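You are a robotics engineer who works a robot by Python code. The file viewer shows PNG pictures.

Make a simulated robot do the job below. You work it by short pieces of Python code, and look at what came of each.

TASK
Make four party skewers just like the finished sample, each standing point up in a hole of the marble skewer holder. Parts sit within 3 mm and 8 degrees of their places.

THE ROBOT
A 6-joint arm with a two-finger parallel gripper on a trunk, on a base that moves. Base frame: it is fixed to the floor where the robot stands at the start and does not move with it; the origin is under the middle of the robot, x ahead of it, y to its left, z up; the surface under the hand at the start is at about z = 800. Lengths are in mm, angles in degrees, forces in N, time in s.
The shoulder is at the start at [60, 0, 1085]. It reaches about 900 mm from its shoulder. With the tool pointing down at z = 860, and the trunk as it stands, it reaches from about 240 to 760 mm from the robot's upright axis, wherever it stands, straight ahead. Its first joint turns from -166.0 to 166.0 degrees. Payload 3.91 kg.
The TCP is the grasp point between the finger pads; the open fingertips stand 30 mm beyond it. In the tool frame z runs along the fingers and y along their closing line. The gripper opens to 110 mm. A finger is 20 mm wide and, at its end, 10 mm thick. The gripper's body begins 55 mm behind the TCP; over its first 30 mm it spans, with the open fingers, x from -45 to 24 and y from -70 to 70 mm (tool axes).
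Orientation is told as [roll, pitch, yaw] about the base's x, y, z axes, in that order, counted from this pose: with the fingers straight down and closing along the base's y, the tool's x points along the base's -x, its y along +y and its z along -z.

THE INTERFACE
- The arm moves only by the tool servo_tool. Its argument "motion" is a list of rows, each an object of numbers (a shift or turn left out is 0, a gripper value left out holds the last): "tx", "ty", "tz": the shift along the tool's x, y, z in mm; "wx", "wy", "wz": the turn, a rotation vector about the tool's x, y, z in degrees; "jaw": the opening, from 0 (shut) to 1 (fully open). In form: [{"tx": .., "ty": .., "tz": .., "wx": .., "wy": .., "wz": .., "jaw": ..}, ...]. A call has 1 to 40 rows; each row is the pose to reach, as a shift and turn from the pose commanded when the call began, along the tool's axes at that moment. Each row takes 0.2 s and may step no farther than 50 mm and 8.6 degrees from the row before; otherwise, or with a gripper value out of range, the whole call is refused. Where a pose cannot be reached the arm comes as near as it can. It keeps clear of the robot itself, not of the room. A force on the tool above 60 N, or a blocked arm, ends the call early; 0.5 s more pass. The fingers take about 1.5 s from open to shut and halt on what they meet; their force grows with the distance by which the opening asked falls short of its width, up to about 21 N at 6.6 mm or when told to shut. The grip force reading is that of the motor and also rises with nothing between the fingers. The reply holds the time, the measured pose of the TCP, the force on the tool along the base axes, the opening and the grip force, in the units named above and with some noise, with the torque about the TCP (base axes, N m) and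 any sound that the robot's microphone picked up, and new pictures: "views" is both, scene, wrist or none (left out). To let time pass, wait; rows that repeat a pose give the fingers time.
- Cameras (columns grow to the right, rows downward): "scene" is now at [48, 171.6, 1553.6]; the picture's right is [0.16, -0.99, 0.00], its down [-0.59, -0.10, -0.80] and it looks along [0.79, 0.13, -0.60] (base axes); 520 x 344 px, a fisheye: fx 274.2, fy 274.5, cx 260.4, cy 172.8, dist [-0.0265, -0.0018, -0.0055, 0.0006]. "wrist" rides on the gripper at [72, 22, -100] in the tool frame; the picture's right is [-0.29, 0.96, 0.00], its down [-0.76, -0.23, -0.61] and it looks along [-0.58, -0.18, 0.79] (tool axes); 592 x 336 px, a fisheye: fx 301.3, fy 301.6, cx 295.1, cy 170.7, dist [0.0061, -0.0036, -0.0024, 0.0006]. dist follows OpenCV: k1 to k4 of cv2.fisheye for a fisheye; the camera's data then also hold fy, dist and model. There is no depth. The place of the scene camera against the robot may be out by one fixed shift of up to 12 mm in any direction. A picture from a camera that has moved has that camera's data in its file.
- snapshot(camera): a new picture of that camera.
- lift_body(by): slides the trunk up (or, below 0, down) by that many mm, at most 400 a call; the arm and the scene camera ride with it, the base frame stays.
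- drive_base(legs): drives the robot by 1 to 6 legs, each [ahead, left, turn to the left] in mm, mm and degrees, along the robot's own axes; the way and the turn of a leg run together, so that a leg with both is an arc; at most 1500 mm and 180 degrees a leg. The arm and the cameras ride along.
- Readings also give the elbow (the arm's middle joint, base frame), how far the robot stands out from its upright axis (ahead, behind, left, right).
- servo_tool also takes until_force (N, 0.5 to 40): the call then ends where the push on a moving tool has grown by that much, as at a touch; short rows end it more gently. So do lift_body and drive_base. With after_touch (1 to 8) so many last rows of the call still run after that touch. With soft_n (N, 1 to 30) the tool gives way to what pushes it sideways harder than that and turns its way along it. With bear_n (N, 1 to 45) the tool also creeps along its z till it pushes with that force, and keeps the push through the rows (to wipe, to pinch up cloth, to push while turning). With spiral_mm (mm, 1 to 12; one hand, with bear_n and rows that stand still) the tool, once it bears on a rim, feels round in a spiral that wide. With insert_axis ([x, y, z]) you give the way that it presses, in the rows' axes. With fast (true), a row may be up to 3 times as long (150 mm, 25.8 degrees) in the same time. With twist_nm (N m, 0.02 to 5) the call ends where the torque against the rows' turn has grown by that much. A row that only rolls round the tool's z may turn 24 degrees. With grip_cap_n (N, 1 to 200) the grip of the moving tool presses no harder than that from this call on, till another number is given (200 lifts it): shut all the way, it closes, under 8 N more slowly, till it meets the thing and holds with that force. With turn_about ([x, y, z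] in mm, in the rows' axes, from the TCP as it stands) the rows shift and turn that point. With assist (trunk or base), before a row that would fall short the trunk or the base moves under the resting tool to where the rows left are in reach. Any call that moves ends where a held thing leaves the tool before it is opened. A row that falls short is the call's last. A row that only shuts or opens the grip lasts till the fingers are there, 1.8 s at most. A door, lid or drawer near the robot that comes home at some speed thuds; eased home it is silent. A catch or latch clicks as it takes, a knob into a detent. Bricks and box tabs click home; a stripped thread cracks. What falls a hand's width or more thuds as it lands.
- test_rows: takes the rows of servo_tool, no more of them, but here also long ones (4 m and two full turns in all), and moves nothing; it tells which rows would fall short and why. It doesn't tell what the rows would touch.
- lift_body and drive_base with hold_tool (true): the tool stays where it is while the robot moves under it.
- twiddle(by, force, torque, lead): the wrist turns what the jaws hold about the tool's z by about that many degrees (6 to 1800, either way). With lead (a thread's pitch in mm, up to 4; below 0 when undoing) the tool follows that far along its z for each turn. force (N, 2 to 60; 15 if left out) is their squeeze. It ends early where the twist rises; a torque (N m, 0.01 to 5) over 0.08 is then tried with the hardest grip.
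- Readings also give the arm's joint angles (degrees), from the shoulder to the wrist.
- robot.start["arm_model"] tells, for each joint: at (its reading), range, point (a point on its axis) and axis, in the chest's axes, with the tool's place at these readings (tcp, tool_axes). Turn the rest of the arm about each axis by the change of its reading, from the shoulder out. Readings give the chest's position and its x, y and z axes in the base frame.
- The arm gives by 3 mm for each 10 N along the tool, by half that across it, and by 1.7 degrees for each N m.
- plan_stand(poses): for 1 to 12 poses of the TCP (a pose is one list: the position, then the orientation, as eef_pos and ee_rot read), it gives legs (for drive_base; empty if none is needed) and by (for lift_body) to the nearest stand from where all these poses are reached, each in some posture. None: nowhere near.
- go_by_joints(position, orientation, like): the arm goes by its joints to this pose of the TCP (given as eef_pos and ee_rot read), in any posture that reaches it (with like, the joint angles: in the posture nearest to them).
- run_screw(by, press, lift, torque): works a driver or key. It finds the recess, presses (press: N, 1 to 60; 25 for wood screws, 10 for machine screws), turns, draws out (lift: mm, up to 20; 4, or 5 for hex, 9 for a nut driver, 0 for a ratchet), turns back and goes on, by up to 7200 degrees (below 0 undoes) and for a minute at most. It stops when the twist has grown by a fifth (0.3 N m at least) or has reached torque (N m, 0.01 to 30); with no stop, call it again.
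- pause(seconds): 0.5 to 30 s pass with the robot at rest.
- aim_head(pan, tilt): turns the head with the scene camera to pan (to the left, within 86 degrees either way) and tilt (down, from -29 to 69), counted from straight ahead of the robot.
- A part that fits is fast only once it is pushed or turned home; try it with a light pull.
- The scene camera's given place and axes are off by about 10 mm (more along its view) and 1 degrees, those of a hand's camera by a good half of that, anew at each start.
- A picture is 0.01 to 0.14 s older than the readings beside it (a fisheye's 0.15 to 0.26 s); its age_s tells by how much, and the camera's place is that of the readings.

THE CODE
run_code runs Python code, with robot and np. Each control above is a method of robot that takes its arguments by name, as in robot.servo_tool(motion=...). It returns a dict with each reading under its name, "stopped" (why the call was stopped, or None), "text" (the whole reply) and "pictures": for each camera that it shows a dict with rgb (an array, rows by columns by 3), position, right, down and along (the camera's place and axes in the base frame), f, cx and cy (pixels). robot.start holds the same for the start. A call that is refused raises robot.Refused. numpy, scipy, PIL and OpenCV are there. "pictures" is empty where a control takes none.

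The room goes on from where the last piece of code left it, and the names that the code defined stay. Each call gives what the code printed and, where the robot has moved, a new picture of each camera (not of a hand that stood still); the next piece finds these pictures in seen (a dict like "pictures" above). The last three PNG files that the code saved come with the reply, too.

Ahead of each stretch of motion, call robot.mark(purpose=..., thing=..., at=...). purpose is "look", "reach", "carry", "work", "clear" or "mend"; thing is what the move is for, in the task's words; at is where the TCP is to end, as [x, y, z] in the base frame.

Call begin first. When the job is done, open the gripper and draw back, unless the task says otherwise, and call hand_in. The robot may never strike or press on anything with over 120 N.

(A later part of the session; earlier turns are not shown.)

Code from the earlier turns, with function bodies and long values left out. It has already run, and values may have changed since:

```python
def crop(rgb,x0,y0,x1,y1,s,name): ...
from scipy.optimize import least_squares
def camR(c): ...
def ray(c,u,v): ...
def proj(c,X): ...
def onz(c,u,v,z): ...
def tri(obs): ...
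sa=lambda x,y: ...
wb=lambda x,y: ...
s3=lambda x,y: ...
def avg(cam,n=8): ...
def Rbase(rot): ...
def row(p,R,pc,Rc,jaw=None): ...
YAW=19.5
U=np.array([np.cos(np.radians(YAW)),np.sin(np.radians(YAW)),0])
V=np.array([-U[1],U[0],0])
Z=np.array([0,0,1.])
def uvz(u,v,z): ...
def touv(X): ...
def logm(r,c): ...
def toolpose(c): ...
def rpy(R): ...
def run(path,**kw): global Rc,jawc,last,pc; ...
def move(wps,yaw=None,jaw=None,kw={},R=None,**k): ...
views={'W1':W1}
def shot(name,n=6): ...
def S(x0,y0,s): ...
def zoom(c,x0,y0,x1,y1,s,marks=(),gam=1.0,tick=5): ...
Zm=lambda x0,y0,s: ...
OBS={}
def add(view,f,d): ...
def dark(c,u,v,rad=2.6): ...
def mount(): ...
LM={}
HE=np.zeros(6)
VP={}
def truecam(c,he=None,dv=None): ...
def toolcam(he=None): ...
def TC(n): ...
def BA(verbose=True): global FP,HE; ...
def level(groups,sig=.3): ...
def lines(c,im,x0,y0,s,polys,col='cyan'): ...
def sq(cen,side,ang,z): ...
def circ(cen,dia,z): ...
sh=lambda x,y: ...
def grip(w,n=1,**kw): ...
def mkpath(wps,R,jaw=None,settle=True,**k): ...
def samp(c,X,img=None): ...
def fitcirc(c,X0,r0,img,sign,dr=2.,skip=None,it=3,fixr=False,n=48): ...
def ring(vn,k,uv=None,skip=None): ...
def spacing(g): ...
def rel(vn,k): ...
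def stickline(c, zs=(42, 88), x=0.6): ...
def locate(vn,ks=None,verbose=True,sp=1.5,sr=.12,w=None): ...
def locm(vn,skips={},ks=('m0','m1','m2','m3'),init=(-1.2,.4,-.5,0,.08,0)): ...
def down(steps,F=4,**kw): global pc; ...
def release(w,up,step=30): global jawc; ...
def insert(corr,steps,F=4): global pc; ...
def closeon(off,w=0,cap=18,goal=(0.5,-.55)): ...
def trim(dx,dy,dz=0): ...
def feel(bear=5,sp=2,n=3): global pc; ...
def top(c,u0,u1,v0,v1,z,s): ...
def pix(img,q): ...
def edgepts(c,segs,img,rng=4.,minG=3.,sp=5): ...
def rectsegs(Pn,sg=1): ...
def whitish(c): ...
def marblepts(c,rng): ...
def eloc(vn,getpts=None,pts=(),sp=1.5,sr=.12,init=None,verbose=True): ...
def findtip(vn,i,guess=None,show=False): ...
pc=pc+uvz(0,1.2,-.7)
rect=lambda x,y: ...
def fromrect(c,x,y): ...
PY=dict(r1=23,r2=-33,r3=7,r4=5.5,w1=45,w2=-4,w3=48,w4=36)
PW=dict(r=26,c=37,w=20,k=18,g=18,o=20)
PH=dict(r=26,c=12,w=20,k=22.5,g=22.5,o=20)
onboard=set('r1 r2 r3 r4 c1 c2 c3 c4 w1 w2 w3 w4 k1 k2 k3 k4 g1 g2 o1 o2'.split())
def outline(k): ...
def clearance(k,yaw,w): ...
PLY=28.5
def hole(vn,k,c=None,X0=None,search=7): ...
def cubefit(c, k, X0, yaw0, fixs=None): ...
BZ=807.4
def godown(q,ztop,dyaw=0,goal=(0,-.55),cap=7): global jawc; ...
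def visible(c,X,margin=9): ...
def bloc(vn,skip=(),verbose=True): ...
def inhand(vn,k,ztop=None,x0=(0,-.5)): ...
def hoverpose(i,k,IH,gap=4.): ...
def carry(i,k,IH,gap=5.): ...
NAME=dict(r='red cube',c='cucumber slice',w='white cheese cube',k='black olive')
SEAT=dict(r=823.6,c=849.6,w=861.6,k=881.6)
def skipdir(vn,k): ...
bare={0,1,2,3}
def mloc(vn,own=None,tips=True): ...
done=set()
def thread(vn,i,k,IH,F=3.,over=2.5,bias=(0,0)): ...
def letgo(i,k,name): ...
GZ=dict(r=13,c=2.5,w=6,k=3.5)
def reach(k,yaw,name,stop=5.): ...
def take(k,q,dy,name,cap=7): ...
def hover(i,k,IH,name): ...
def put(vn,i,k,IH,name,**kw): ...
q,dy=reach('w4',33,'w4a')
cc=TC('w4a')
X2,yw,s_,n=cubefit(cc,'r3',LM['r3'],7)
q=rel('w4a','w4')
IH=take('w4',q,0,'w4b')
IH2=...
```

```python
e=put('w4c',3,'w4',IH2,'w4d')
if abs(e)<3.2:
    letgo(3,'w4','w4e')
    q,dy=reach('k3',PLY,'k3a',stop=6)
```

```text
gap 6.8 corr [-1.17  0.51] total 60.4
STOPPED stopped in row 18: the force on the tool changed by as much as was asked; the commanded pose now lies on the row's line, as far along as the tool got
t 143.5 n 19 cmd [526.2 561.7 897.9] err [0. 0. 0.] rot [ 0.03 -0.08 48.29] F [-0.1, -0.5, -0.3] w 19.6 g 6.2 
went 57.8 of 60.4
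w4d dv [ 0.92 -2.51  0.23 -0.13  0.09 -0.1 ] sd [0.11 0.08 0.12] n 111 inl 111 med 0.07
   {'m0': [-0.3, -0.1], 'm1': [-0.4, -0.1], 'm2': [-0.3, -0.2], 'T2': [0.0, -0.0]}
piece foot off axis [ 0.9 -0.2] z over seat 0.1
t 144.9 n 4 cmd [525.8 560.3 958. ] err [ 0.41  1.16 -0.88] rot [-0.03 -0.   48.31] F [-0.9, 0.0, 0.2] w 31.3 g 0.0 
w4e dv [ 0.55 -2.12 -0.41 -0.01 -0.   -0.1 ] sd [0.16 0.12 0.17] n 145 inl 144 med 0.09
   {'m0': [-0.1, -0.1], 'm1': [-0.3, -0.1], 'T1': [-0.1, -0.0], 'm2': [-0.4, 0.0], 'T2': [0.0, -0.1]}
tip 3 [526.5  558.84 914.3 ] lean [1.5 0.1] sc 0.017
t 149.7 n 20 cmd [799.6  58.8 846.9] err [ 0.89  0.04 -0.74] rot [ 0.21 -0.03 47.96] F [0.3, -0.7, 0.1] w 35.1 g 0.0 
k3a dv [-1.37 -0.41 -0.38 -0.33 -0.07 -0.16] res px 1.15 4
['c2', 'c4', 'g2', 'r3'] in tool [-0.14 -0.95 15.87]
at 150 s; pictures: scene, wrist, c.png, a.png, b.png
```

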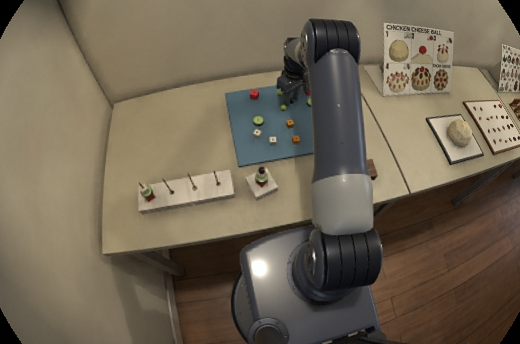

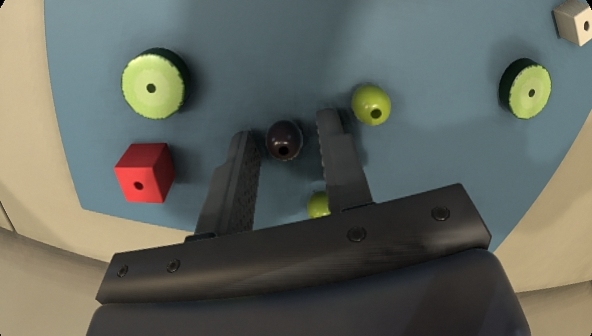

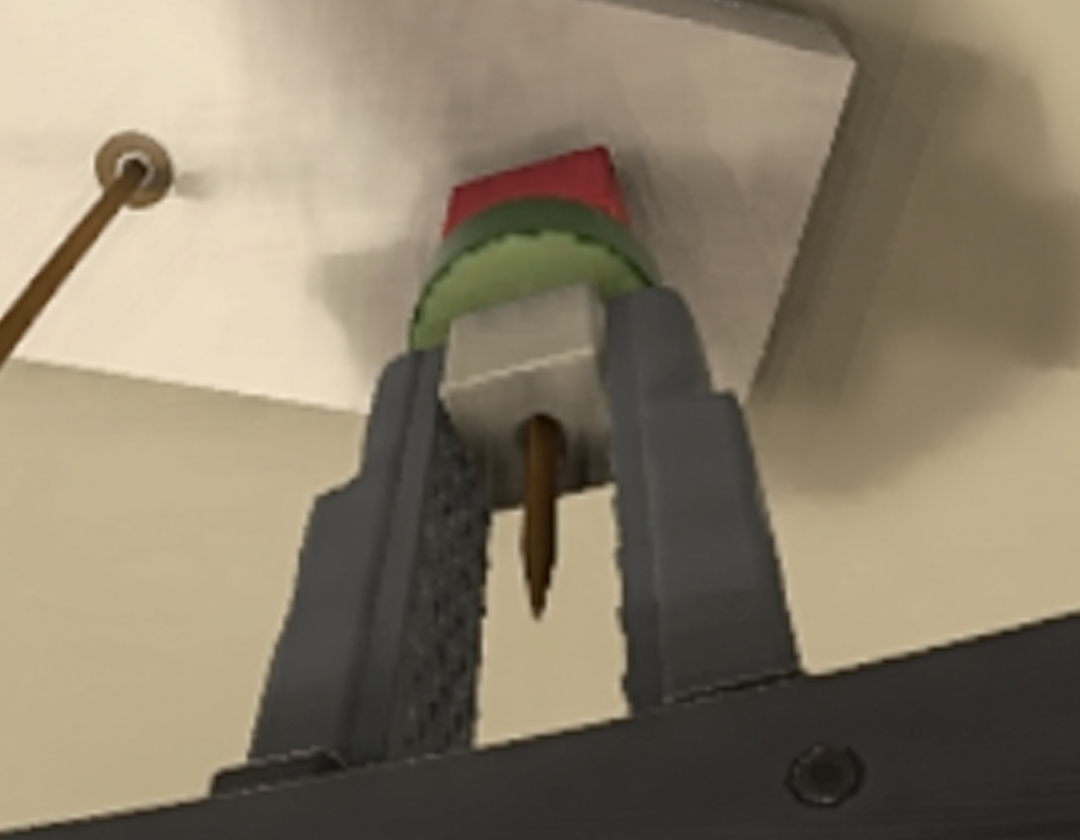

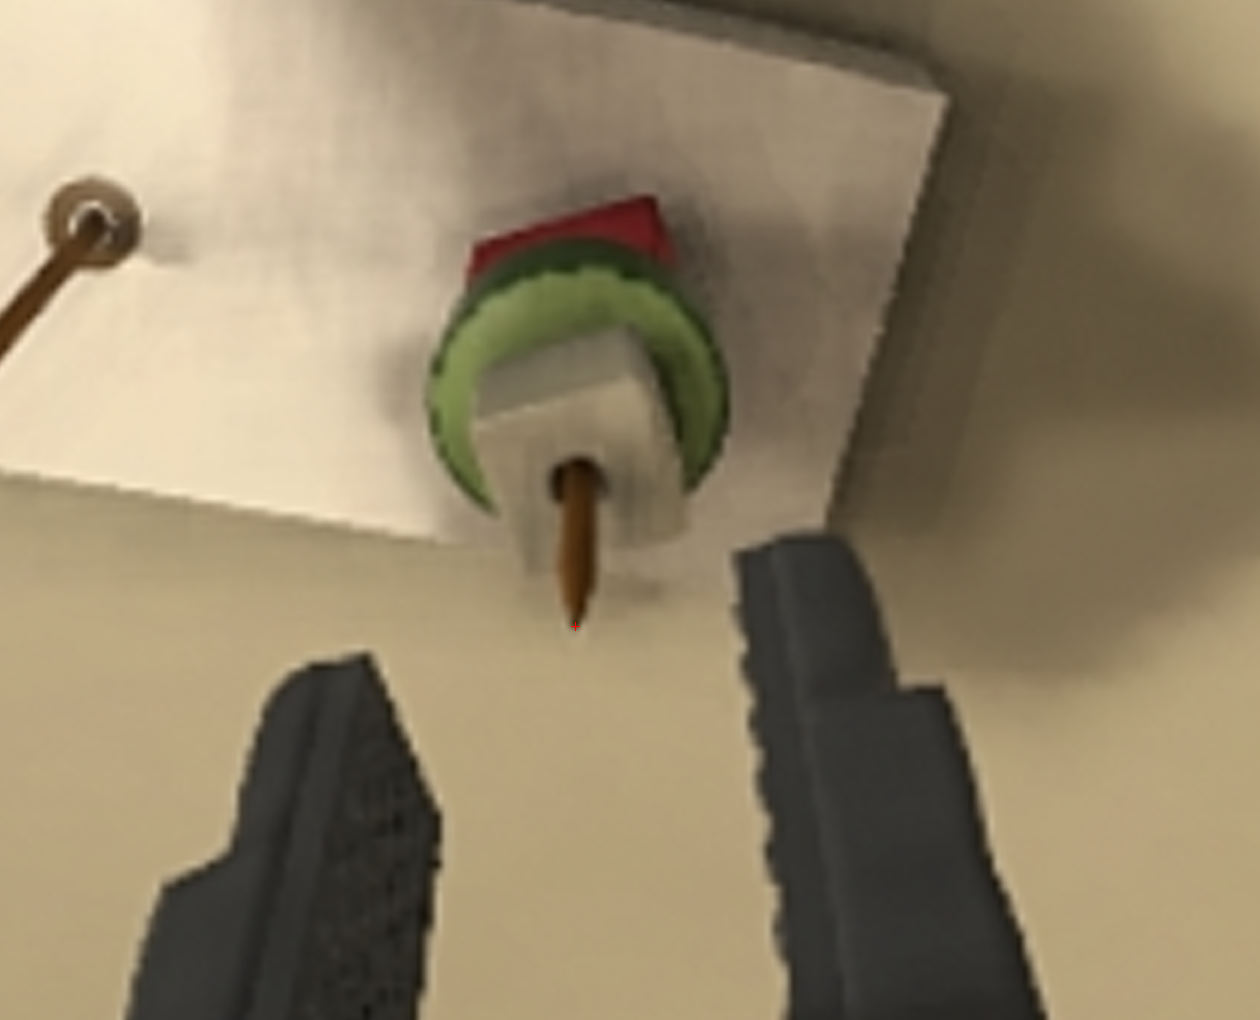

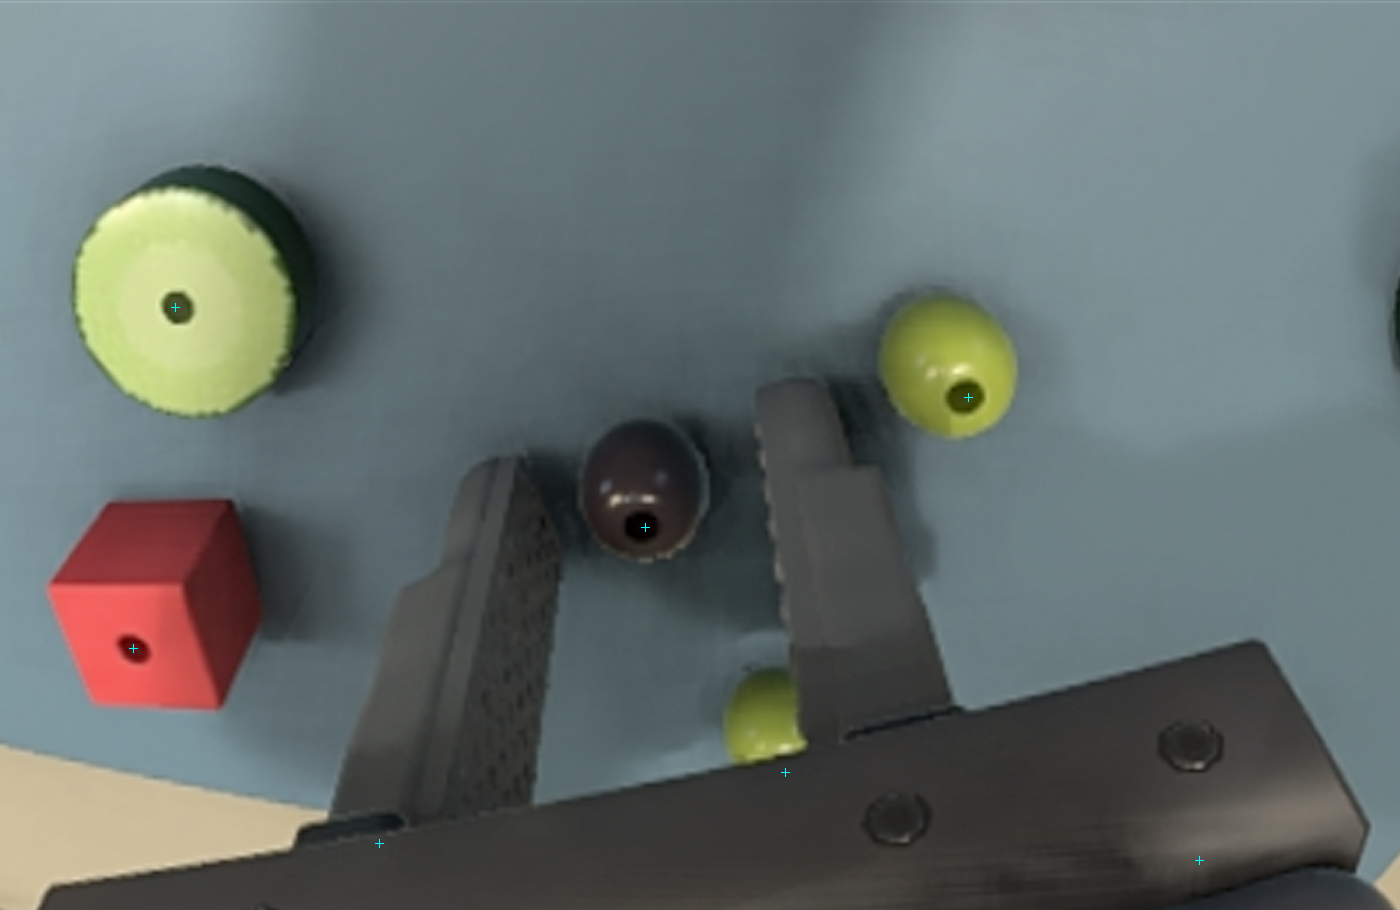

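```python
def hole(vn,k,c=None,X0=None,search=7):
    c=TC(vn) if c is None else c;X0=LM[k] if X0 is None else X0
    img=c['rgb'].astype(float);img=img[...,0] if k[0] in'rok' else img[...,1]
    if k[0]=='k':img=np.clip(img,0,38)
    if search:
        gs=np.arange(-search,search+.1,.5);G=X0+gs[:,None,None]*U+gs[None,:,None]*V
        th=np.linspace(0,2*np.pi,12,endpoint=False);D=np.cos(th)[:,None]*U+np.sin(th)[:,None]*V
        inner=pix(img,proj(c,G[:,:,None,:]+1.5*D)).mean(2);outer=np.percentile(pix(img,proj(c,G[:,:,None,:]+(3.8 if k[0] in'kg' else 4.6)*D)),20,axis=2)
        j=np.unravel_index(np.argmax(outer-inner),inner.shape);X0=G[j]
    X,r_,e=fitcirc(c,X0,2.8,img,1,dr=1.5,n=32);return X,r_,e
BV=['r1a','r1b','c3a','c3b','w4a','w4b','k3a']
ALLP='r1 r2 r3 r4 c1 c2 c3 c4 w1 w2 w3 w4 k1 k2 k3 k4 g1 g2 o1 o2'.split()
def boardBA():
    ob=[(v,k) for v,k in OBS if k in ALLP];cnt={k:sum(kk==k for v,kk in ob) for k in ALLP};ks=[k for k in ALLP if cnt[k]>=2]
    vs=sorted({v for v,k in ob});free=[v for v in vs if v in BV];fixed={v:TC(v) for v in vs if v not in BV}
    byv={v:[k for vv,k in ob if vv==v and k in ks] for v in vs}
    def f(x):
        L=dict(zip(ks,x[6*len(free):].reshape(-1,3)));o=[]
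        for v in vs:
            if v in fixed:c=fixed[v];sg=.3
            else:dv=x[6*free.index(v):][:6];c=truecam(views[v],HE,dv);o+=[dv[:3]/1.2,dv[3:]/.13];sg=.2
            if byv[v]:o.append((proj(c,np.array([L[k] for k in byv[v]]))-np.array([OBS[(v,k)] for k in byv[v]])).ravel()/sg)
        for t in'rcwkg':
            z=np.array([L[k][2] for k in ks if k[0]==t]);o.append((z-z.mean())/.25)
        return np.concatenate(o)
    s=least_squares(f,np.r_[np.concatenate([VP[v] for v in free]),np.concatenate([LM[k] for k in ks])],loss='soft_l1',f_scale=2,x_scale='jac')
    for i,v in enumerate(free):VP[v]=s.x[6*i:6*i+6]
    for k,X in zip(ks,s.x[6*len(free):].reshape(-1,3)):LM[k]=X
    print('max res',np.abs(s.fun).max().round(1),{k:touv(LM[k]).round(1).tolist() for k in ks if k in onboard})
for v,ks in(('k3a',['k3']),('w4a',['k3','k4']),('w4b',['k3']),('c3a',['k3']),('r1b',['k3'])):
    for k in ks:
        X,r_,e=hole(v,k,search=3);print(v,k,touv(X-LM[k]).round(2),round(r_,2),round(e,2))
        if e<.2 and 2<r_<3.3:OBS[(v,k)]=proj(TC(v),X)
boardBA();print(VP['k3a'],rel('k3a','k3'))
cc=TC('k3a');cen=touv(LM['k3'])
mod=[circ(cen,18*np.sqrt(1-(dz/12.)**2),BZ+11.3+dz) for dz in(-10,-7,-3.5,0,3.5,7,10)]
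lines(cc,zoom(cc,255,105,315,175,14,gam=.6),255,105,14,mod).save('a.png')
```

```text
k3a k3 [-0.1 -0.6  0. ] 2.52 0.09
w4a k3 [-0.08  0.04  0.  ] 2.36 0.05
w4a k4 [0.06 0.18 0.  ] 2.19 0.07
w4b k3 [-0.08  0.15  0.  ] 2.3 0.04
c3a k3 [-0.25  0.29  0.  ] 2.17 0.11
r1b k3 [ 0.04 -0.02  0.  ] 2.3 0.1
max res 2.1 {'r2': [852.0, 180.6, 833.2], 'r3': [836.0, -19.5, 833.2], 'r4': [699.7, -57.2, 833.3], 'c1': [622.1, -3.8, 819.5], 'c2': [734.9, 190.0, 819.7], 'c4': [782.3, -13.8, 819.6], 'w1': [605.5, -58.6, 827.1], 'w2': [642.4, 161.8, 827.2], 'w3': [679.8, 204.4, 827.2], 'k1': [652.1, -70.2, 829.0], 'k2': [680.9, -13.9, 828.8], 'k3': [800.5, 57.3, 828.7], 'k4': [879.3, 21.7, 828.8], 'g1': [844.3, 90.0, 828.7], 'g2': [771.3, 95.3, 828.7], 'o1': [632.7, 89.2, 827.0], 'o2': [698.9, 90.9, 827.1]}
[-0.874 -0.77  -0.657 -0.009  0.01   0.007] [-0.355 -1.608 16.774]
at 150 s; pictures: a.png
```

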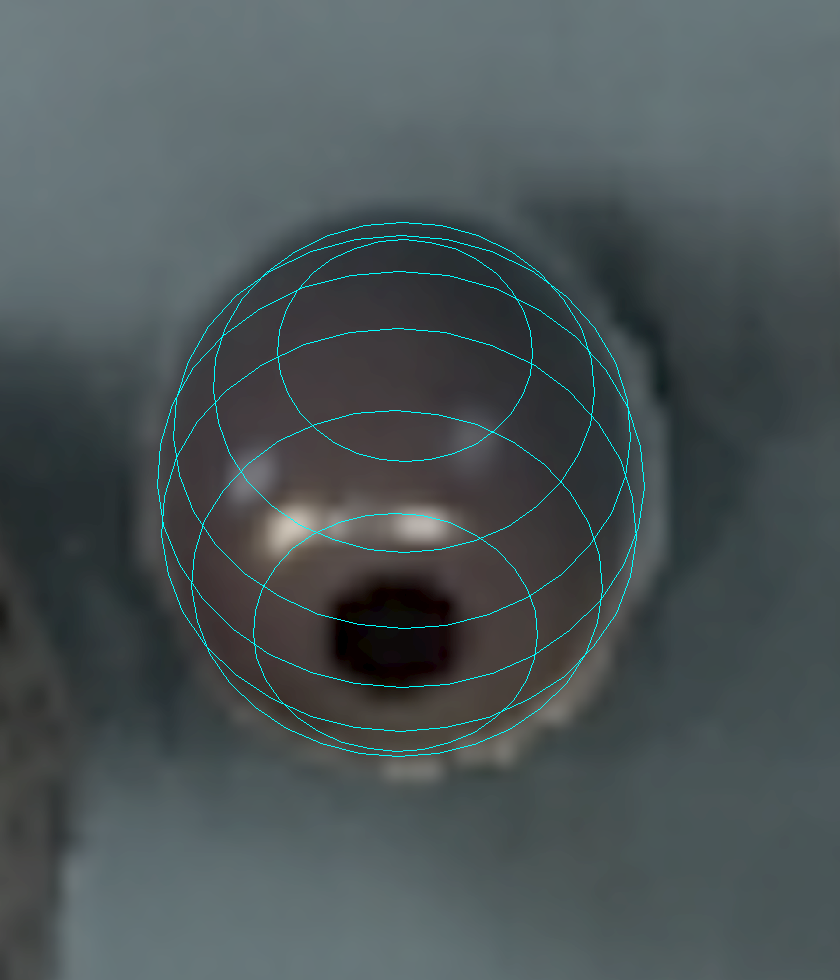

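```python
PH['k']=21.5;PW['k']=19;PW['g']=20
q=rel('k3a','k3');IH=take('k3',q,0,'k3b',cap=6)
if 15<last['gripper_width']<21: IH2=hover(3,'k3',IH,'k3c')
zoom(views['k3c'],250,80,320,180,10,gam=.6).save('c.png')
```

```text
t 151.8 n 3 cmd [800.4  58.1 842.1] err [ 0.04 -0.47  0.32] rot [ 0.18 -0.01 48.  ] F [-0.3, 0.2, 0.3] w 18.2 g 6.3 
k3b dv [-0.82 -0.21 -0.04 -0.06 -0.05  0.01] res px 0.08 4
['c2', 'c4', 'g2', 'r3'] in hand [-0.46 -0.56 13.69] r 2.66 e 0.06
t 157.0 n 21 cmd [525.8 559.1 955.4] err [1.76 0.64 0.71] rot [-0.02  0.01 48.09] F [-0.2, 0.1, -0.4] w 18.2 g 5.6 
k3c dv [-0.32 -1.   -0.39 -0.09  0.06 -0.13] sd [0.15 0.12 0.16] n 145 inl 145 med 0.07
   {'m0': [-0.2, -0.1], 'm1': [-0.4, -0.1], 'T1': [0.0, -0.1], 'm2': [-0.5, 0.1], 'T2': [0.0, -0.0]}
in hand [-0.4  -0.61 13.69] r 2.64 e 0.07
tip in tool [ 0.37  0.18 41.41]
at 157 s; pictures: scene, wrist, b.png, a.png, c.png
```

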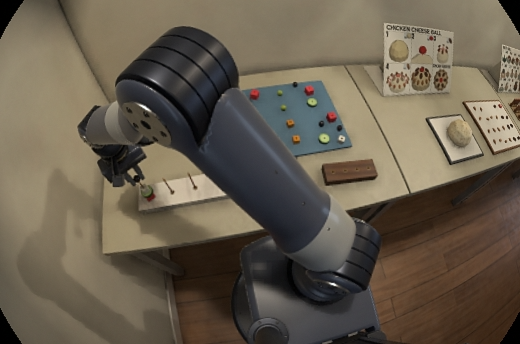

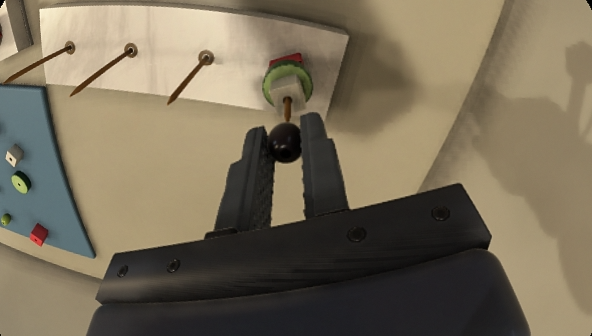

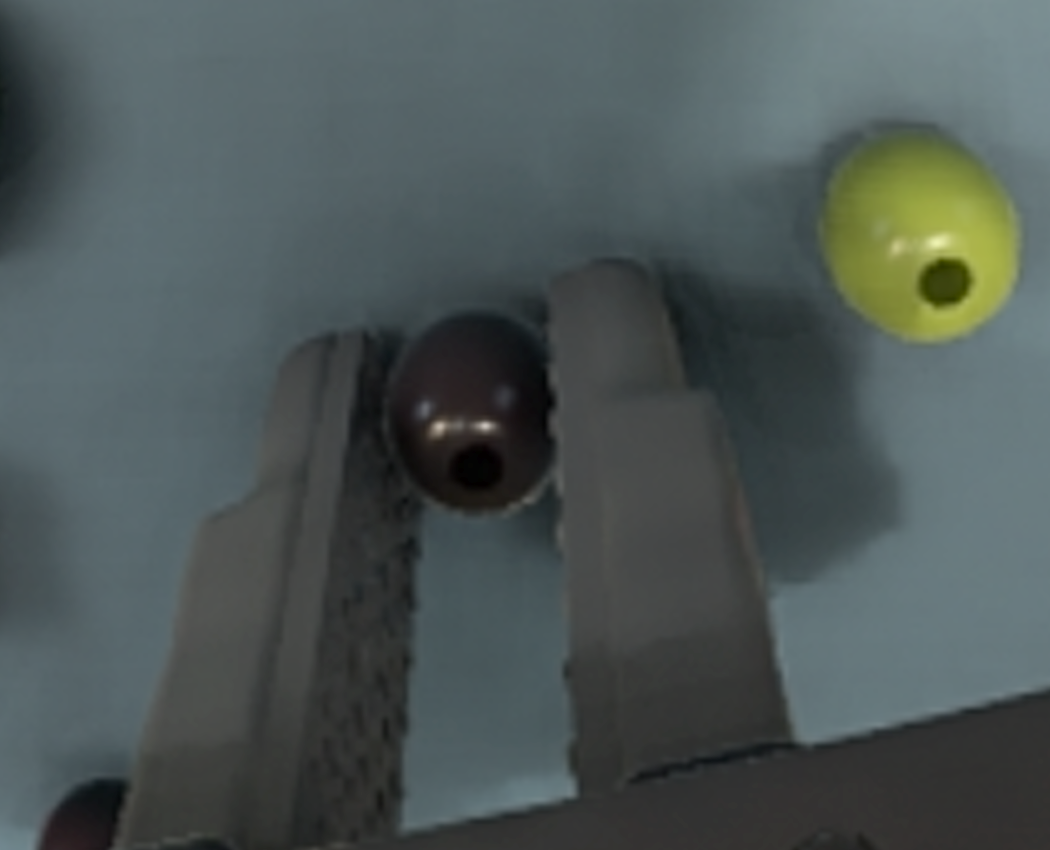

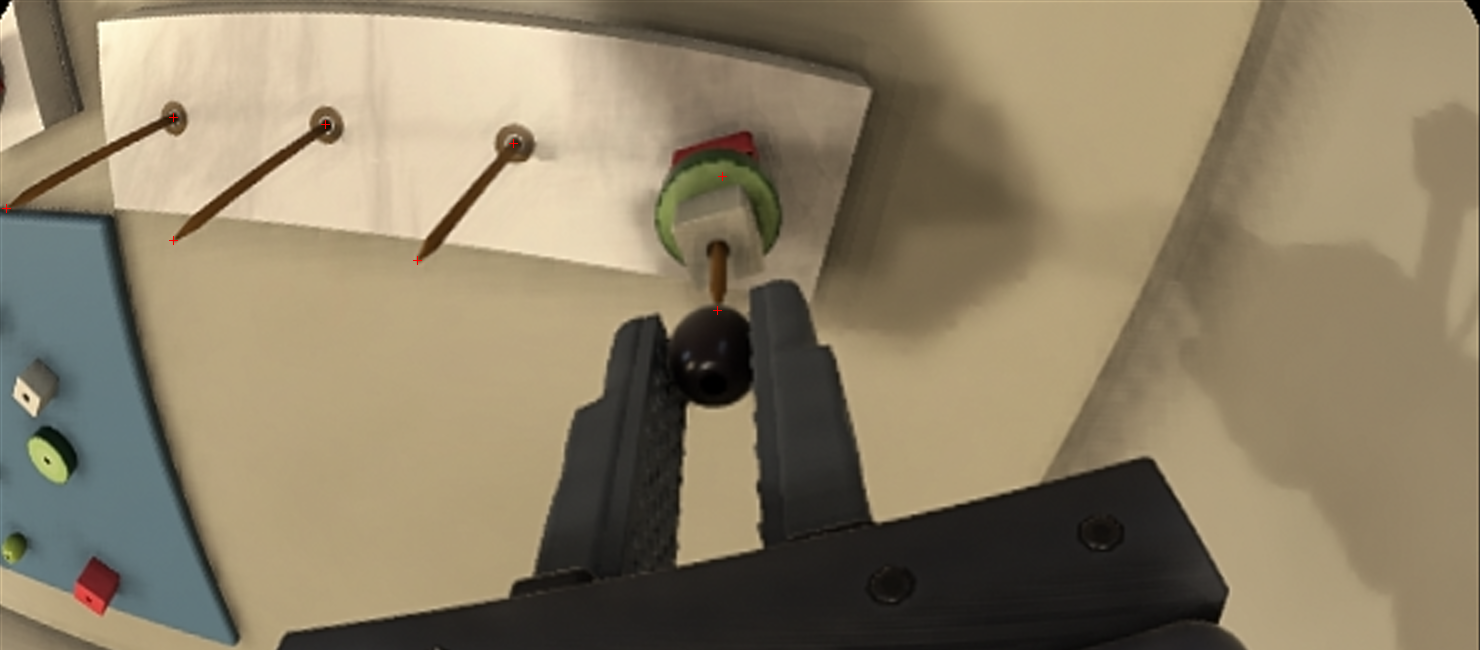

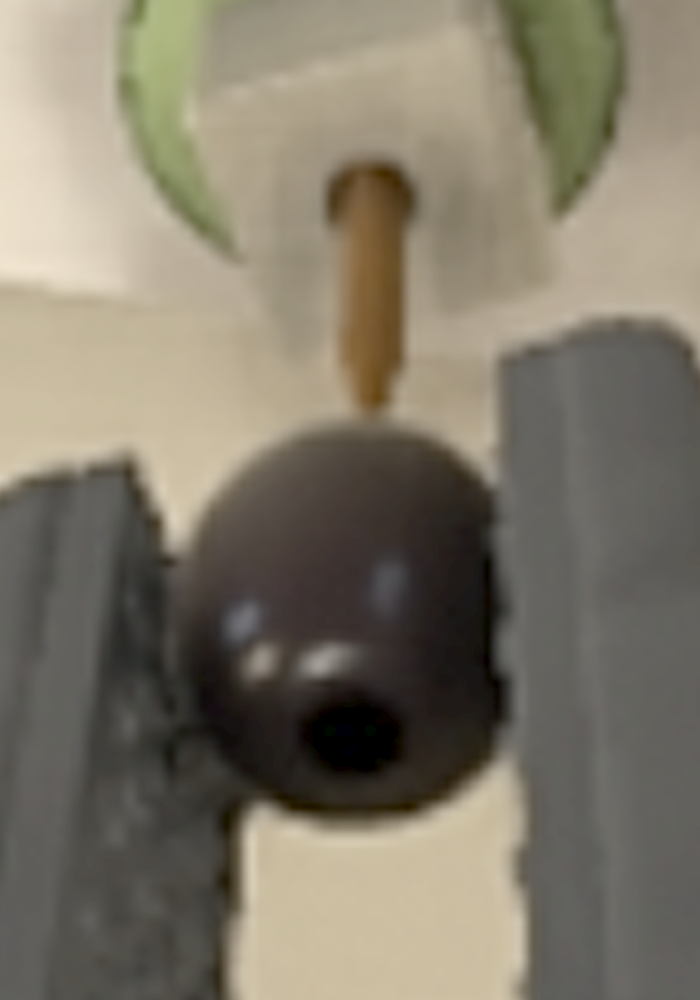

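```python
e=put('k3c',3,'k3',IH2,'k3d')
if abs(e)<3.2:
    letgo(3,'k3','k3e');done.add(3)
    print(clearance('r2',57.5,43))
    q,dy=reach('r2',57.5,'r2a');print(dy)
```

```text
gap 5.3 corr [0.77 0.79] total 38.9
STOPPED stopped in row 15: the force on the tool changed by as much as was asked; the commanded pose now lies on the row's line, as far along as the tool got
t 160.6 n 15 cmd [524.8 558.2 915.6] err [0. 0. 0.] rot [ 0.09  0.01 48.05] F [-0.1, -1.5, -0.1] w 18.1 g 5.6 
went 39.7 of 38.9
k3d dv [-0.25 -0.52  0.39 -0.19  0.1  -0.07] sd [0.2  0.15 0.19] n 124 inl 123 med 0.06
   {'m0': [-0.2, -0.1], 'm1': [-0.4, -0.1], 'T1': [-0.3, 0.2], 'm2': [-0.5, -0.1], 'T2': [0.1, -0.6]}
piece foot off axis [-0.  -1.4] z over seat -0.8
t 161.9 n 4 cmd [523.2 559.4 958. ] err [ 0.93 -0.69  0.01] rot [ 0.07 -0.03 48.09] F [0.5, 0.1, -0.1] w 31.0 g 0.0 
k3e dv [ 0.33 -1.37 -1.52 -0.1  -0.01 -0.12] sd [0.16 0.12 0.17] n 142 inl 142 med 0.08
   {'m0': [-0.2, -0.1], 'm1': [-0.3, -0.1], 'T1': [0.0, -0.0], 'm2': [-0.3, -0.1], 'T2': [-0.0, -0.0]}
tip 3 [523.06 560.82 914.3 ] lean [-1.9  2.1] sc 0.061
(np.float64(61.3), 'g1')
t 165.8 n 18 cmd [852.  181.3 855.4] err [ 2.52 -1.08 -0.03] rot [-0.22  0.01 77.25] F [1.1, 0.0, 0.2] w 44.0 g 0.0 
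r2a dv [-0.58 -1.25 -0.11 -0.    0.   -0.01] res px 0.01 1
['g1'] hole [-0.25  0.68  0.  ] 3.07 0.06
cube [-0.36 -0.13  0.  ] 57.8 26.03 36
in tool [-0.78  2.7  22.01]
0.062406754749929405
at 166 s; pictures: scene, wrist, c.png, a.png, b.png
```

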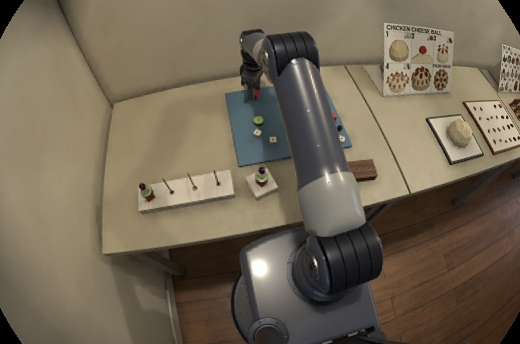

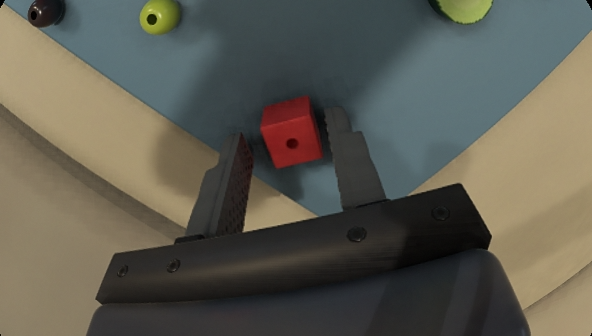

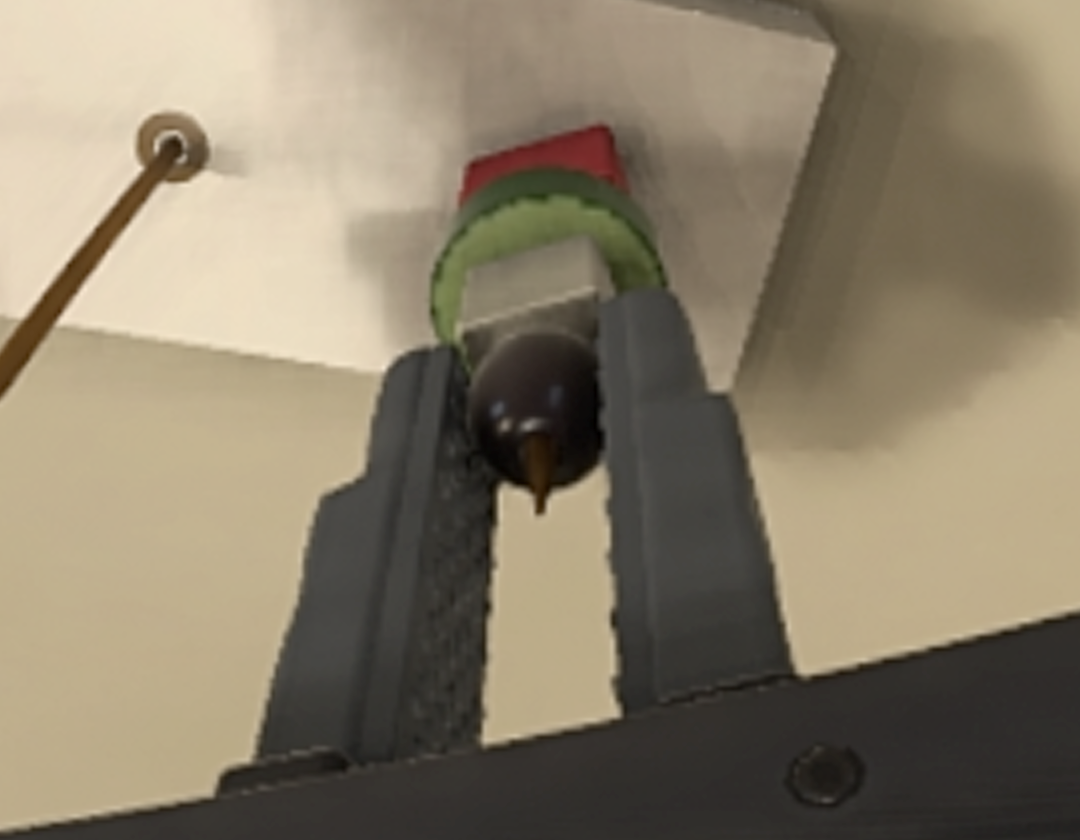

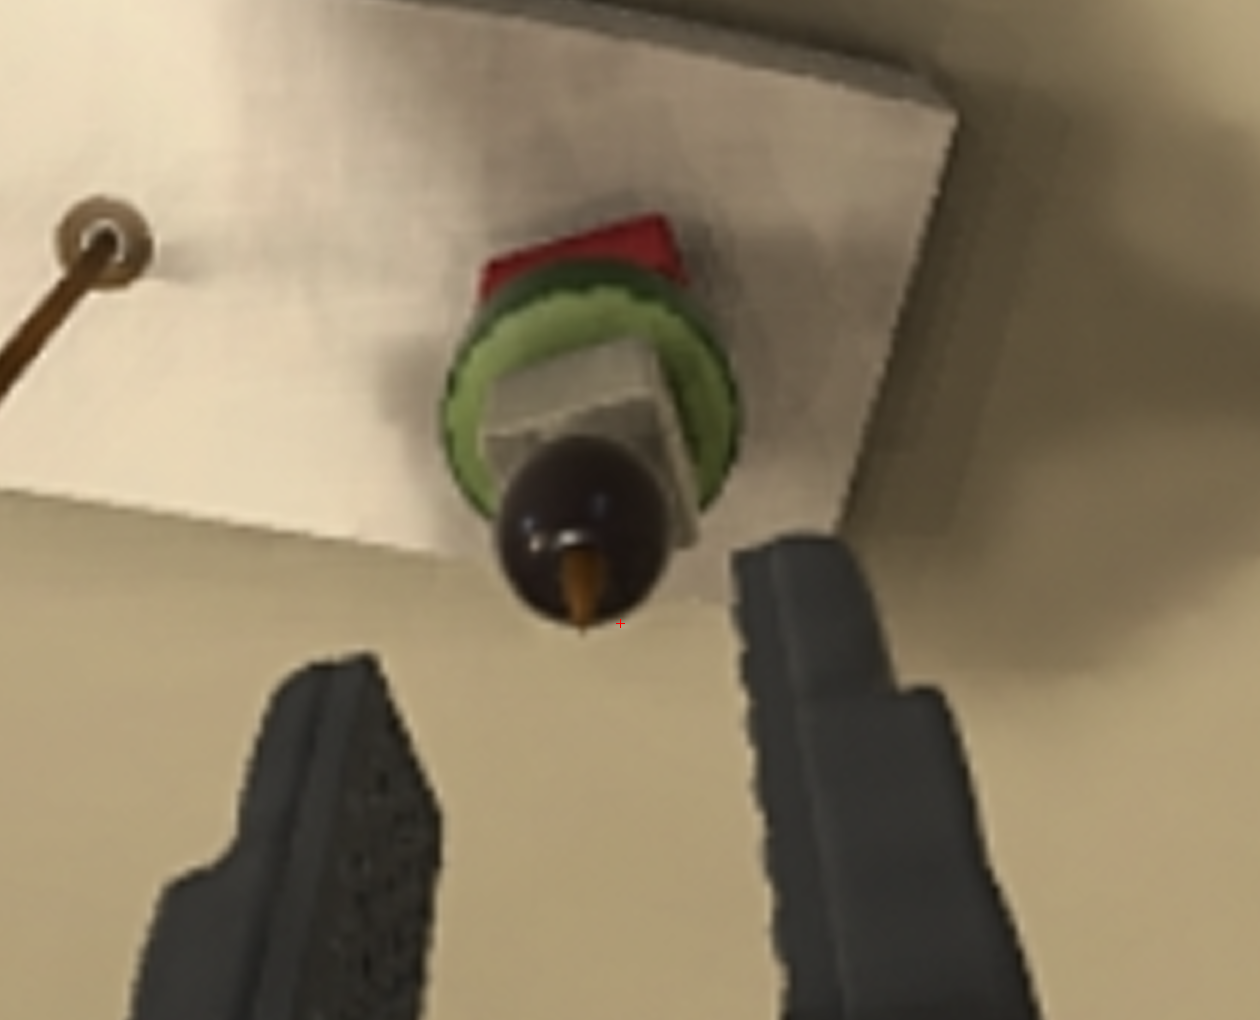

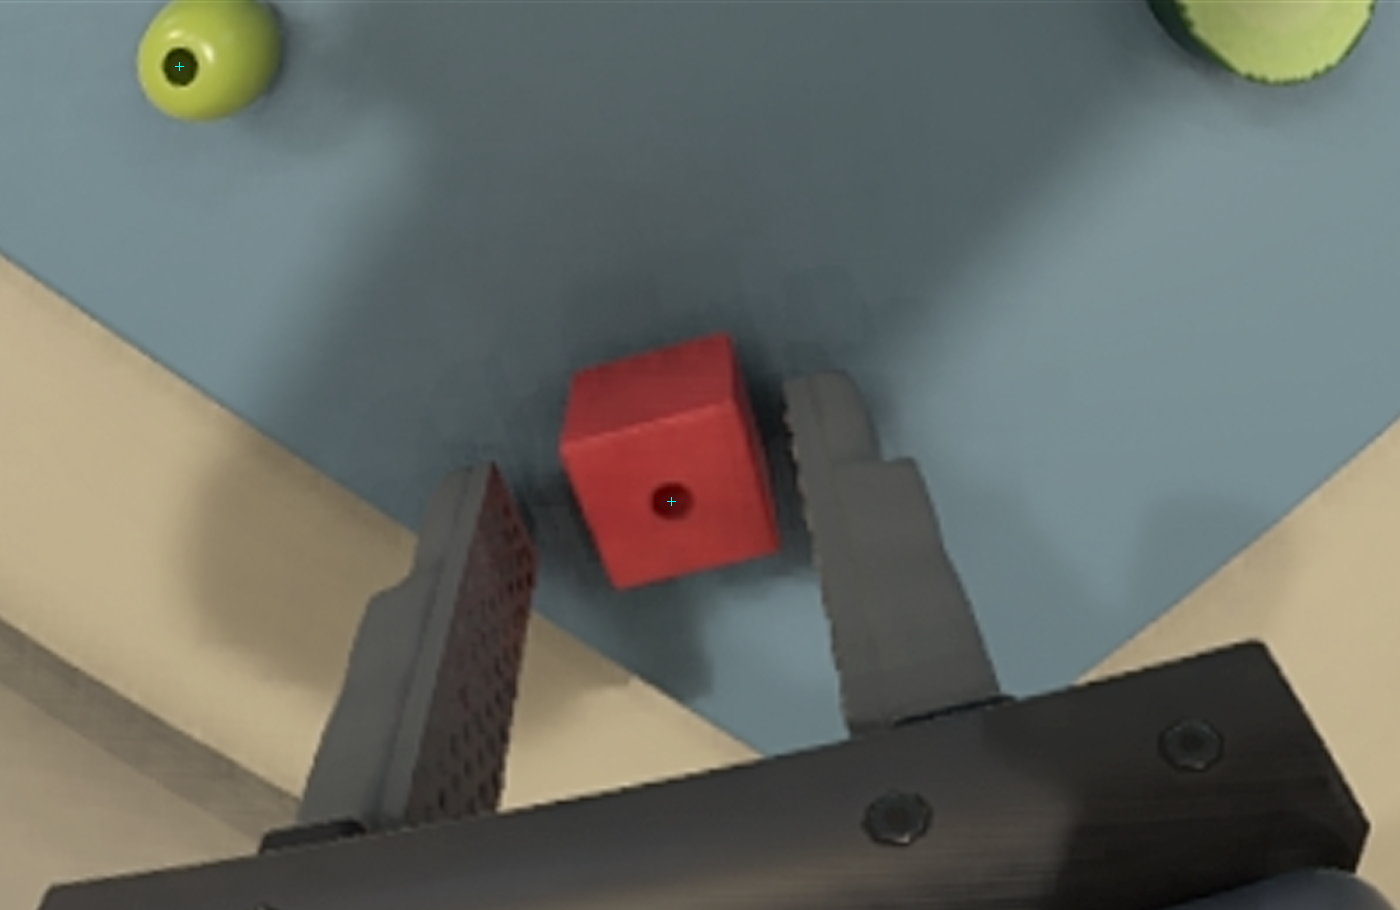

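```python
def bloc(vn,skip=(),verbose=True):
    VP[vn]=np.zeros(6);c=TC(vn);good=[]
    for k in sorted(onboard-set(skip)):
        if not visible(c,LM[k]) or np.linalg.norm(LM[k]-c['position'])>330:continue
        try:X,r_,e=hole(vn,k,search=5)
        except Exception:continue
        col=samp(c,(X+4.8*np.array([U,-U,V,-V]))).min(0)
        ok=e<.14 and 2.1<r_<3.4 and (col.max()>55 or k[0]=='k')
        if ok:OBS[(vn,k)]=proj(c,X);good.append(k)
        else:OBS.pop((vn,k),None)
    for it in range(3):
        if not good:break
        locate(vn,good,False,sp=1.3,sr=.1);c=TC(vn);res=[np.hypot(*(proj(c,LM[k])-OBS[(vn,k)])) for k in good]
        if max(res)>1.5 and len(good)>2:OBS.pop((vn,good.pop(int(np.argmax(res)))))
        else:break
    if verbose:print(vn,VP[vn].round(2),good,np.round(res,2) if good else '')
    if vn not in BV:BV.append(vn)
    views[vn]['_n']=len(good);return good
def reach(k,yaw,name,stop=5.):
    g=touv(LM[k]);z=BZ+30+GZ[k[0]];tgt=uvz(g[0]-.6,g[1]+1.3,z+stop)
    robot.mark(purpose='reach',thing=NAME[k[0]],at=[float(x) for x in uvz(g[0],g[1],z)])
    over=tgt+Z*62;d=(over-pc)[:2];d/=np.linalg.norm(d);first=pc+np.r_[d*70,0]
    print('finger clearance',clearance(k,yaw,PW[k[0]]+17))
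    r=move([first,over,tgt],yaw=yaw,jaw=PW[k[0]]+17,rad=30,step=44,jspan=(0,.6),rspan=(0,.7))
    c=shot(name);bloc(name);cc=TC(name);yw=None
    X,r_,e=hole(name,k,search=4);print('hole',touv(X-LM[k]).round(2),round(r_,2),round(e,2))
    if k[0] in'rw':
        X2,yw,s_,n=cubefit(cc,k,X,yaw);print('cube',touv(X2-X).round(2),round(yw,1),round(s_,2),n)
    q=cc['tR'].T@(X-cc['tp']);dy=0 if yw is None else yw+YAW-rpy(cc['tR'])[2];print('in tool',q.round(2),'dyaw',round(dy,1))
    zoom(c,100,0,500,260,3,marks=[proj(cc,LM[k]) for k in onboard],gam=.8).save('b.png')
    return q,dy
def take(k,q,dy,name,cap=7):
    ztop=30+GZ[k[0]]-PH[k[0]]
    r=godown(q,ztop,float(np.clip(dy,-8,8)) if abs(dy)>1 else 0,cap=cap)
    c=shot(name);bloc(name,skip=[k]);IH=inhand(name,k)
    if views[name]['_n']<3:
        o=toolcam()['position'];zy=o[2]+(IH[2]-o[2])*(o[1]+.5)/(o[1]-IH[1]);print('z by y',round(zy,1));IH=inhand(name,k,(IH[2]+zy)/2)
    zoom(c,190,60,400,230,4,gam=.8).save('b.png');return IH
LM['r2']=uvz(852.0,180.6,833.3)
bloc('r2a');cc=TC('r2a');X=hole('r2a','r2',search=4)[0];q=cc['tR'].T@(X-cc['tp']);print(q)
IH=take('r2',q,0,'r2b')
if 23<last['gripper_width']<28: IH2=hover(2,'r2',IH,'r2c')
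```

```text
r2a [ 0.13 -1.35 -0.91  0.06  0.04 -0.17] ['g1', 'k4', 'r2'] [0.02 0.1  0.11]
[-0.265  2.851 21.153]
t 168.4 n 3 cmd [849.2 183.3 851.2] err [1.83 0.75 0.72] rot [ 0.11  0.07 77.1 ] F [0.2, 0.1, -0.5] w 25.7 g 6.0 
r2b [ 0.43 -2.25 -0.38  0.01  0.01 -0.03] ['g1', 'k4'] [0.05 0.06]
in hand [ 0.13 -0.41 18.29] r 3.13 e 0.07
z by y 18.7
in hand [ 0.   -0.46 18.49] r 3.14 e 0.07
t 171.9 n 17 cmd [525.8 490.1 964.7] err [ 1.9  -0.13  1.29] rot [ 0.11  0.22 48.18] F [0.6, -0.1, 0.0] w 25.7 g 6.0 
r2c dv [-1.34 -1.58  2.06 -0.21  0.02 -0.13] sd [0.22 0.16 0.18] n 143 inl 142 med 0.09
   {'m0': [-0.2, -0.1], 'T0': [-0.0, 0.1], 'm1': [-0.1, -0.1], 'T1': [0.1, -0.2], 'm2': [-0.2, 0.0]}
in hand [-0.26 -0.65 18.49] r 3.03 e 0.08
tip in tool [-0.83  0.65 53.75]
at 172 s; pictures: scene, wrist, b.png, a.png
```

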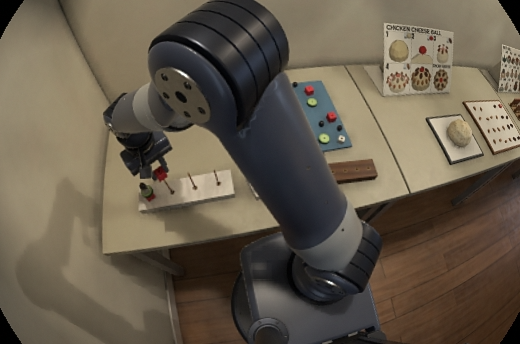

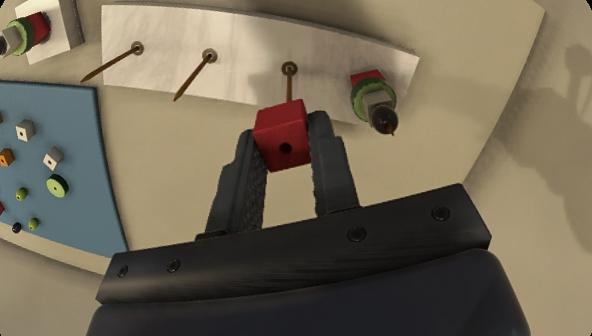

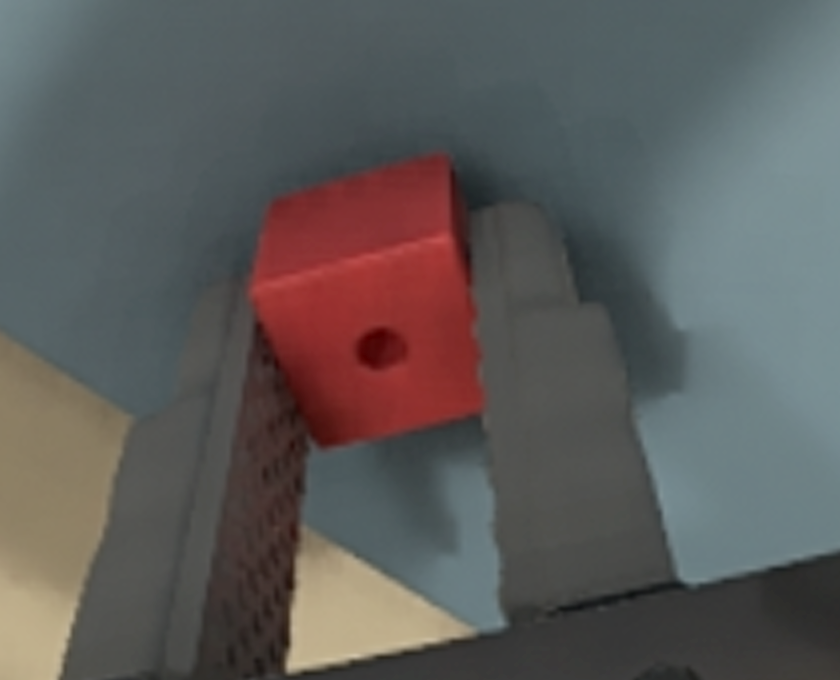

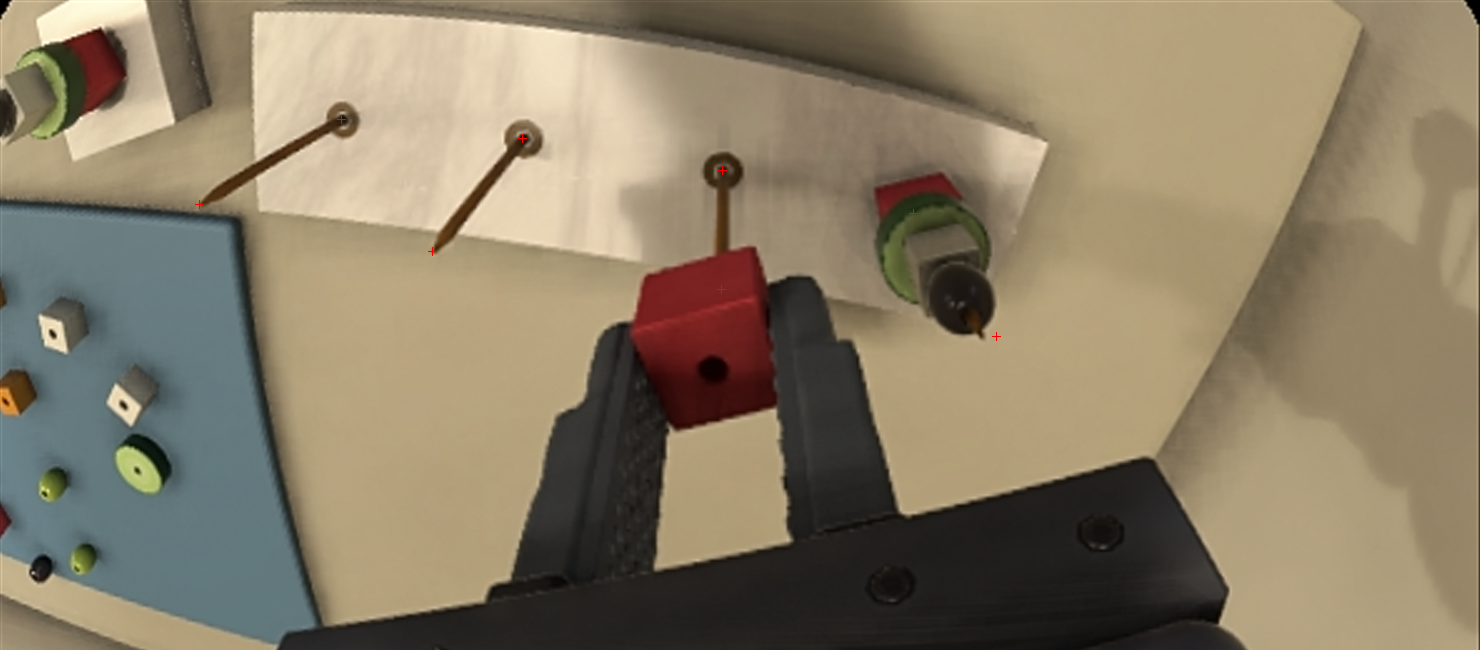

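```python
e=put('r2c',2,'r2',IH2,'r2d')
if abs(e)<4:
    letgo(2,'r2','r2e')
    q,dy=reach('c2',PLY,'c2a')
```

```text
gap 8.4 corr [-0.56  1.3 ] total 100.0
STOPPED stopped in row 28: the force on the tool changed by as much as was asked; the commanded pose now lies on the row's line, as far along as the tool got
t 178.0 n 28 cmd [525.4 490.2 867.1] err [0. 0. 0.] rot [ 0.01  0.16 48.14] F [-0.4, 0.0, -0.9] w 25.7 g 5.6 
went 97.1 of 100.0
r2d dv [ 0.39 -0.98  0.28 -0.08  0.14 -0.1 ] sd [0.1  0.09 0.1 ] n 108 inl 107 med 0.07
   {'m0': [-0.6, -0.2], 'm1': [-0.8, -0.3], 'T1': [0.1, -0.9]}
piece foot off axis [ 0.6 -0.1] z over seat -0.7
t 179.7 n 6 cmd [524.9 490.6 958. ] err [-0.29  0.59  0.43] rot [ 0.03  0.28 48.04] F [0.6, -0.5, 0.5] w 37.6 g 0.1 
r2e dv [ 1.14 -1.73 -4.02  0.09  0.08 -0.  ] sd [0.19 0.15 0.16] n 153 inl 153 med 0.12
   {'m0': [-0.1, -0.2], 'T0': [1.7, -1.8], 'm1': [-0.2, -0.1], 'T1': [-0.1, -0.0]}
tip 2 [527.24 485.66 914.3 ] lean [ 2.  -3.1] sc 0.028
finger clearance (np.float64(18.8), 'w3')
t 183.2 n 14 cmd [734.3 191.3 844.9] err [ 1.01 -0.35 -0.81] rot [ 0.17  0.19 48.12] F [-0.6, 0.7, 0.3] w 51.9 g 0.1 
c2a [ 1.34 -0.79 -0.53  0.01 -0.04  0.03] ['c2', 'g2', 'o2', 'w3'] [0.26 0.09 0.14 0.24]
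hole [ 0.02 -0.13  0.  ] 2.52 0.08
in tool [ 1.1   0.71 23.9 ] dyaw 0
at 183 s; pictures: scene, wrist, c.png, a.png, b.png
```

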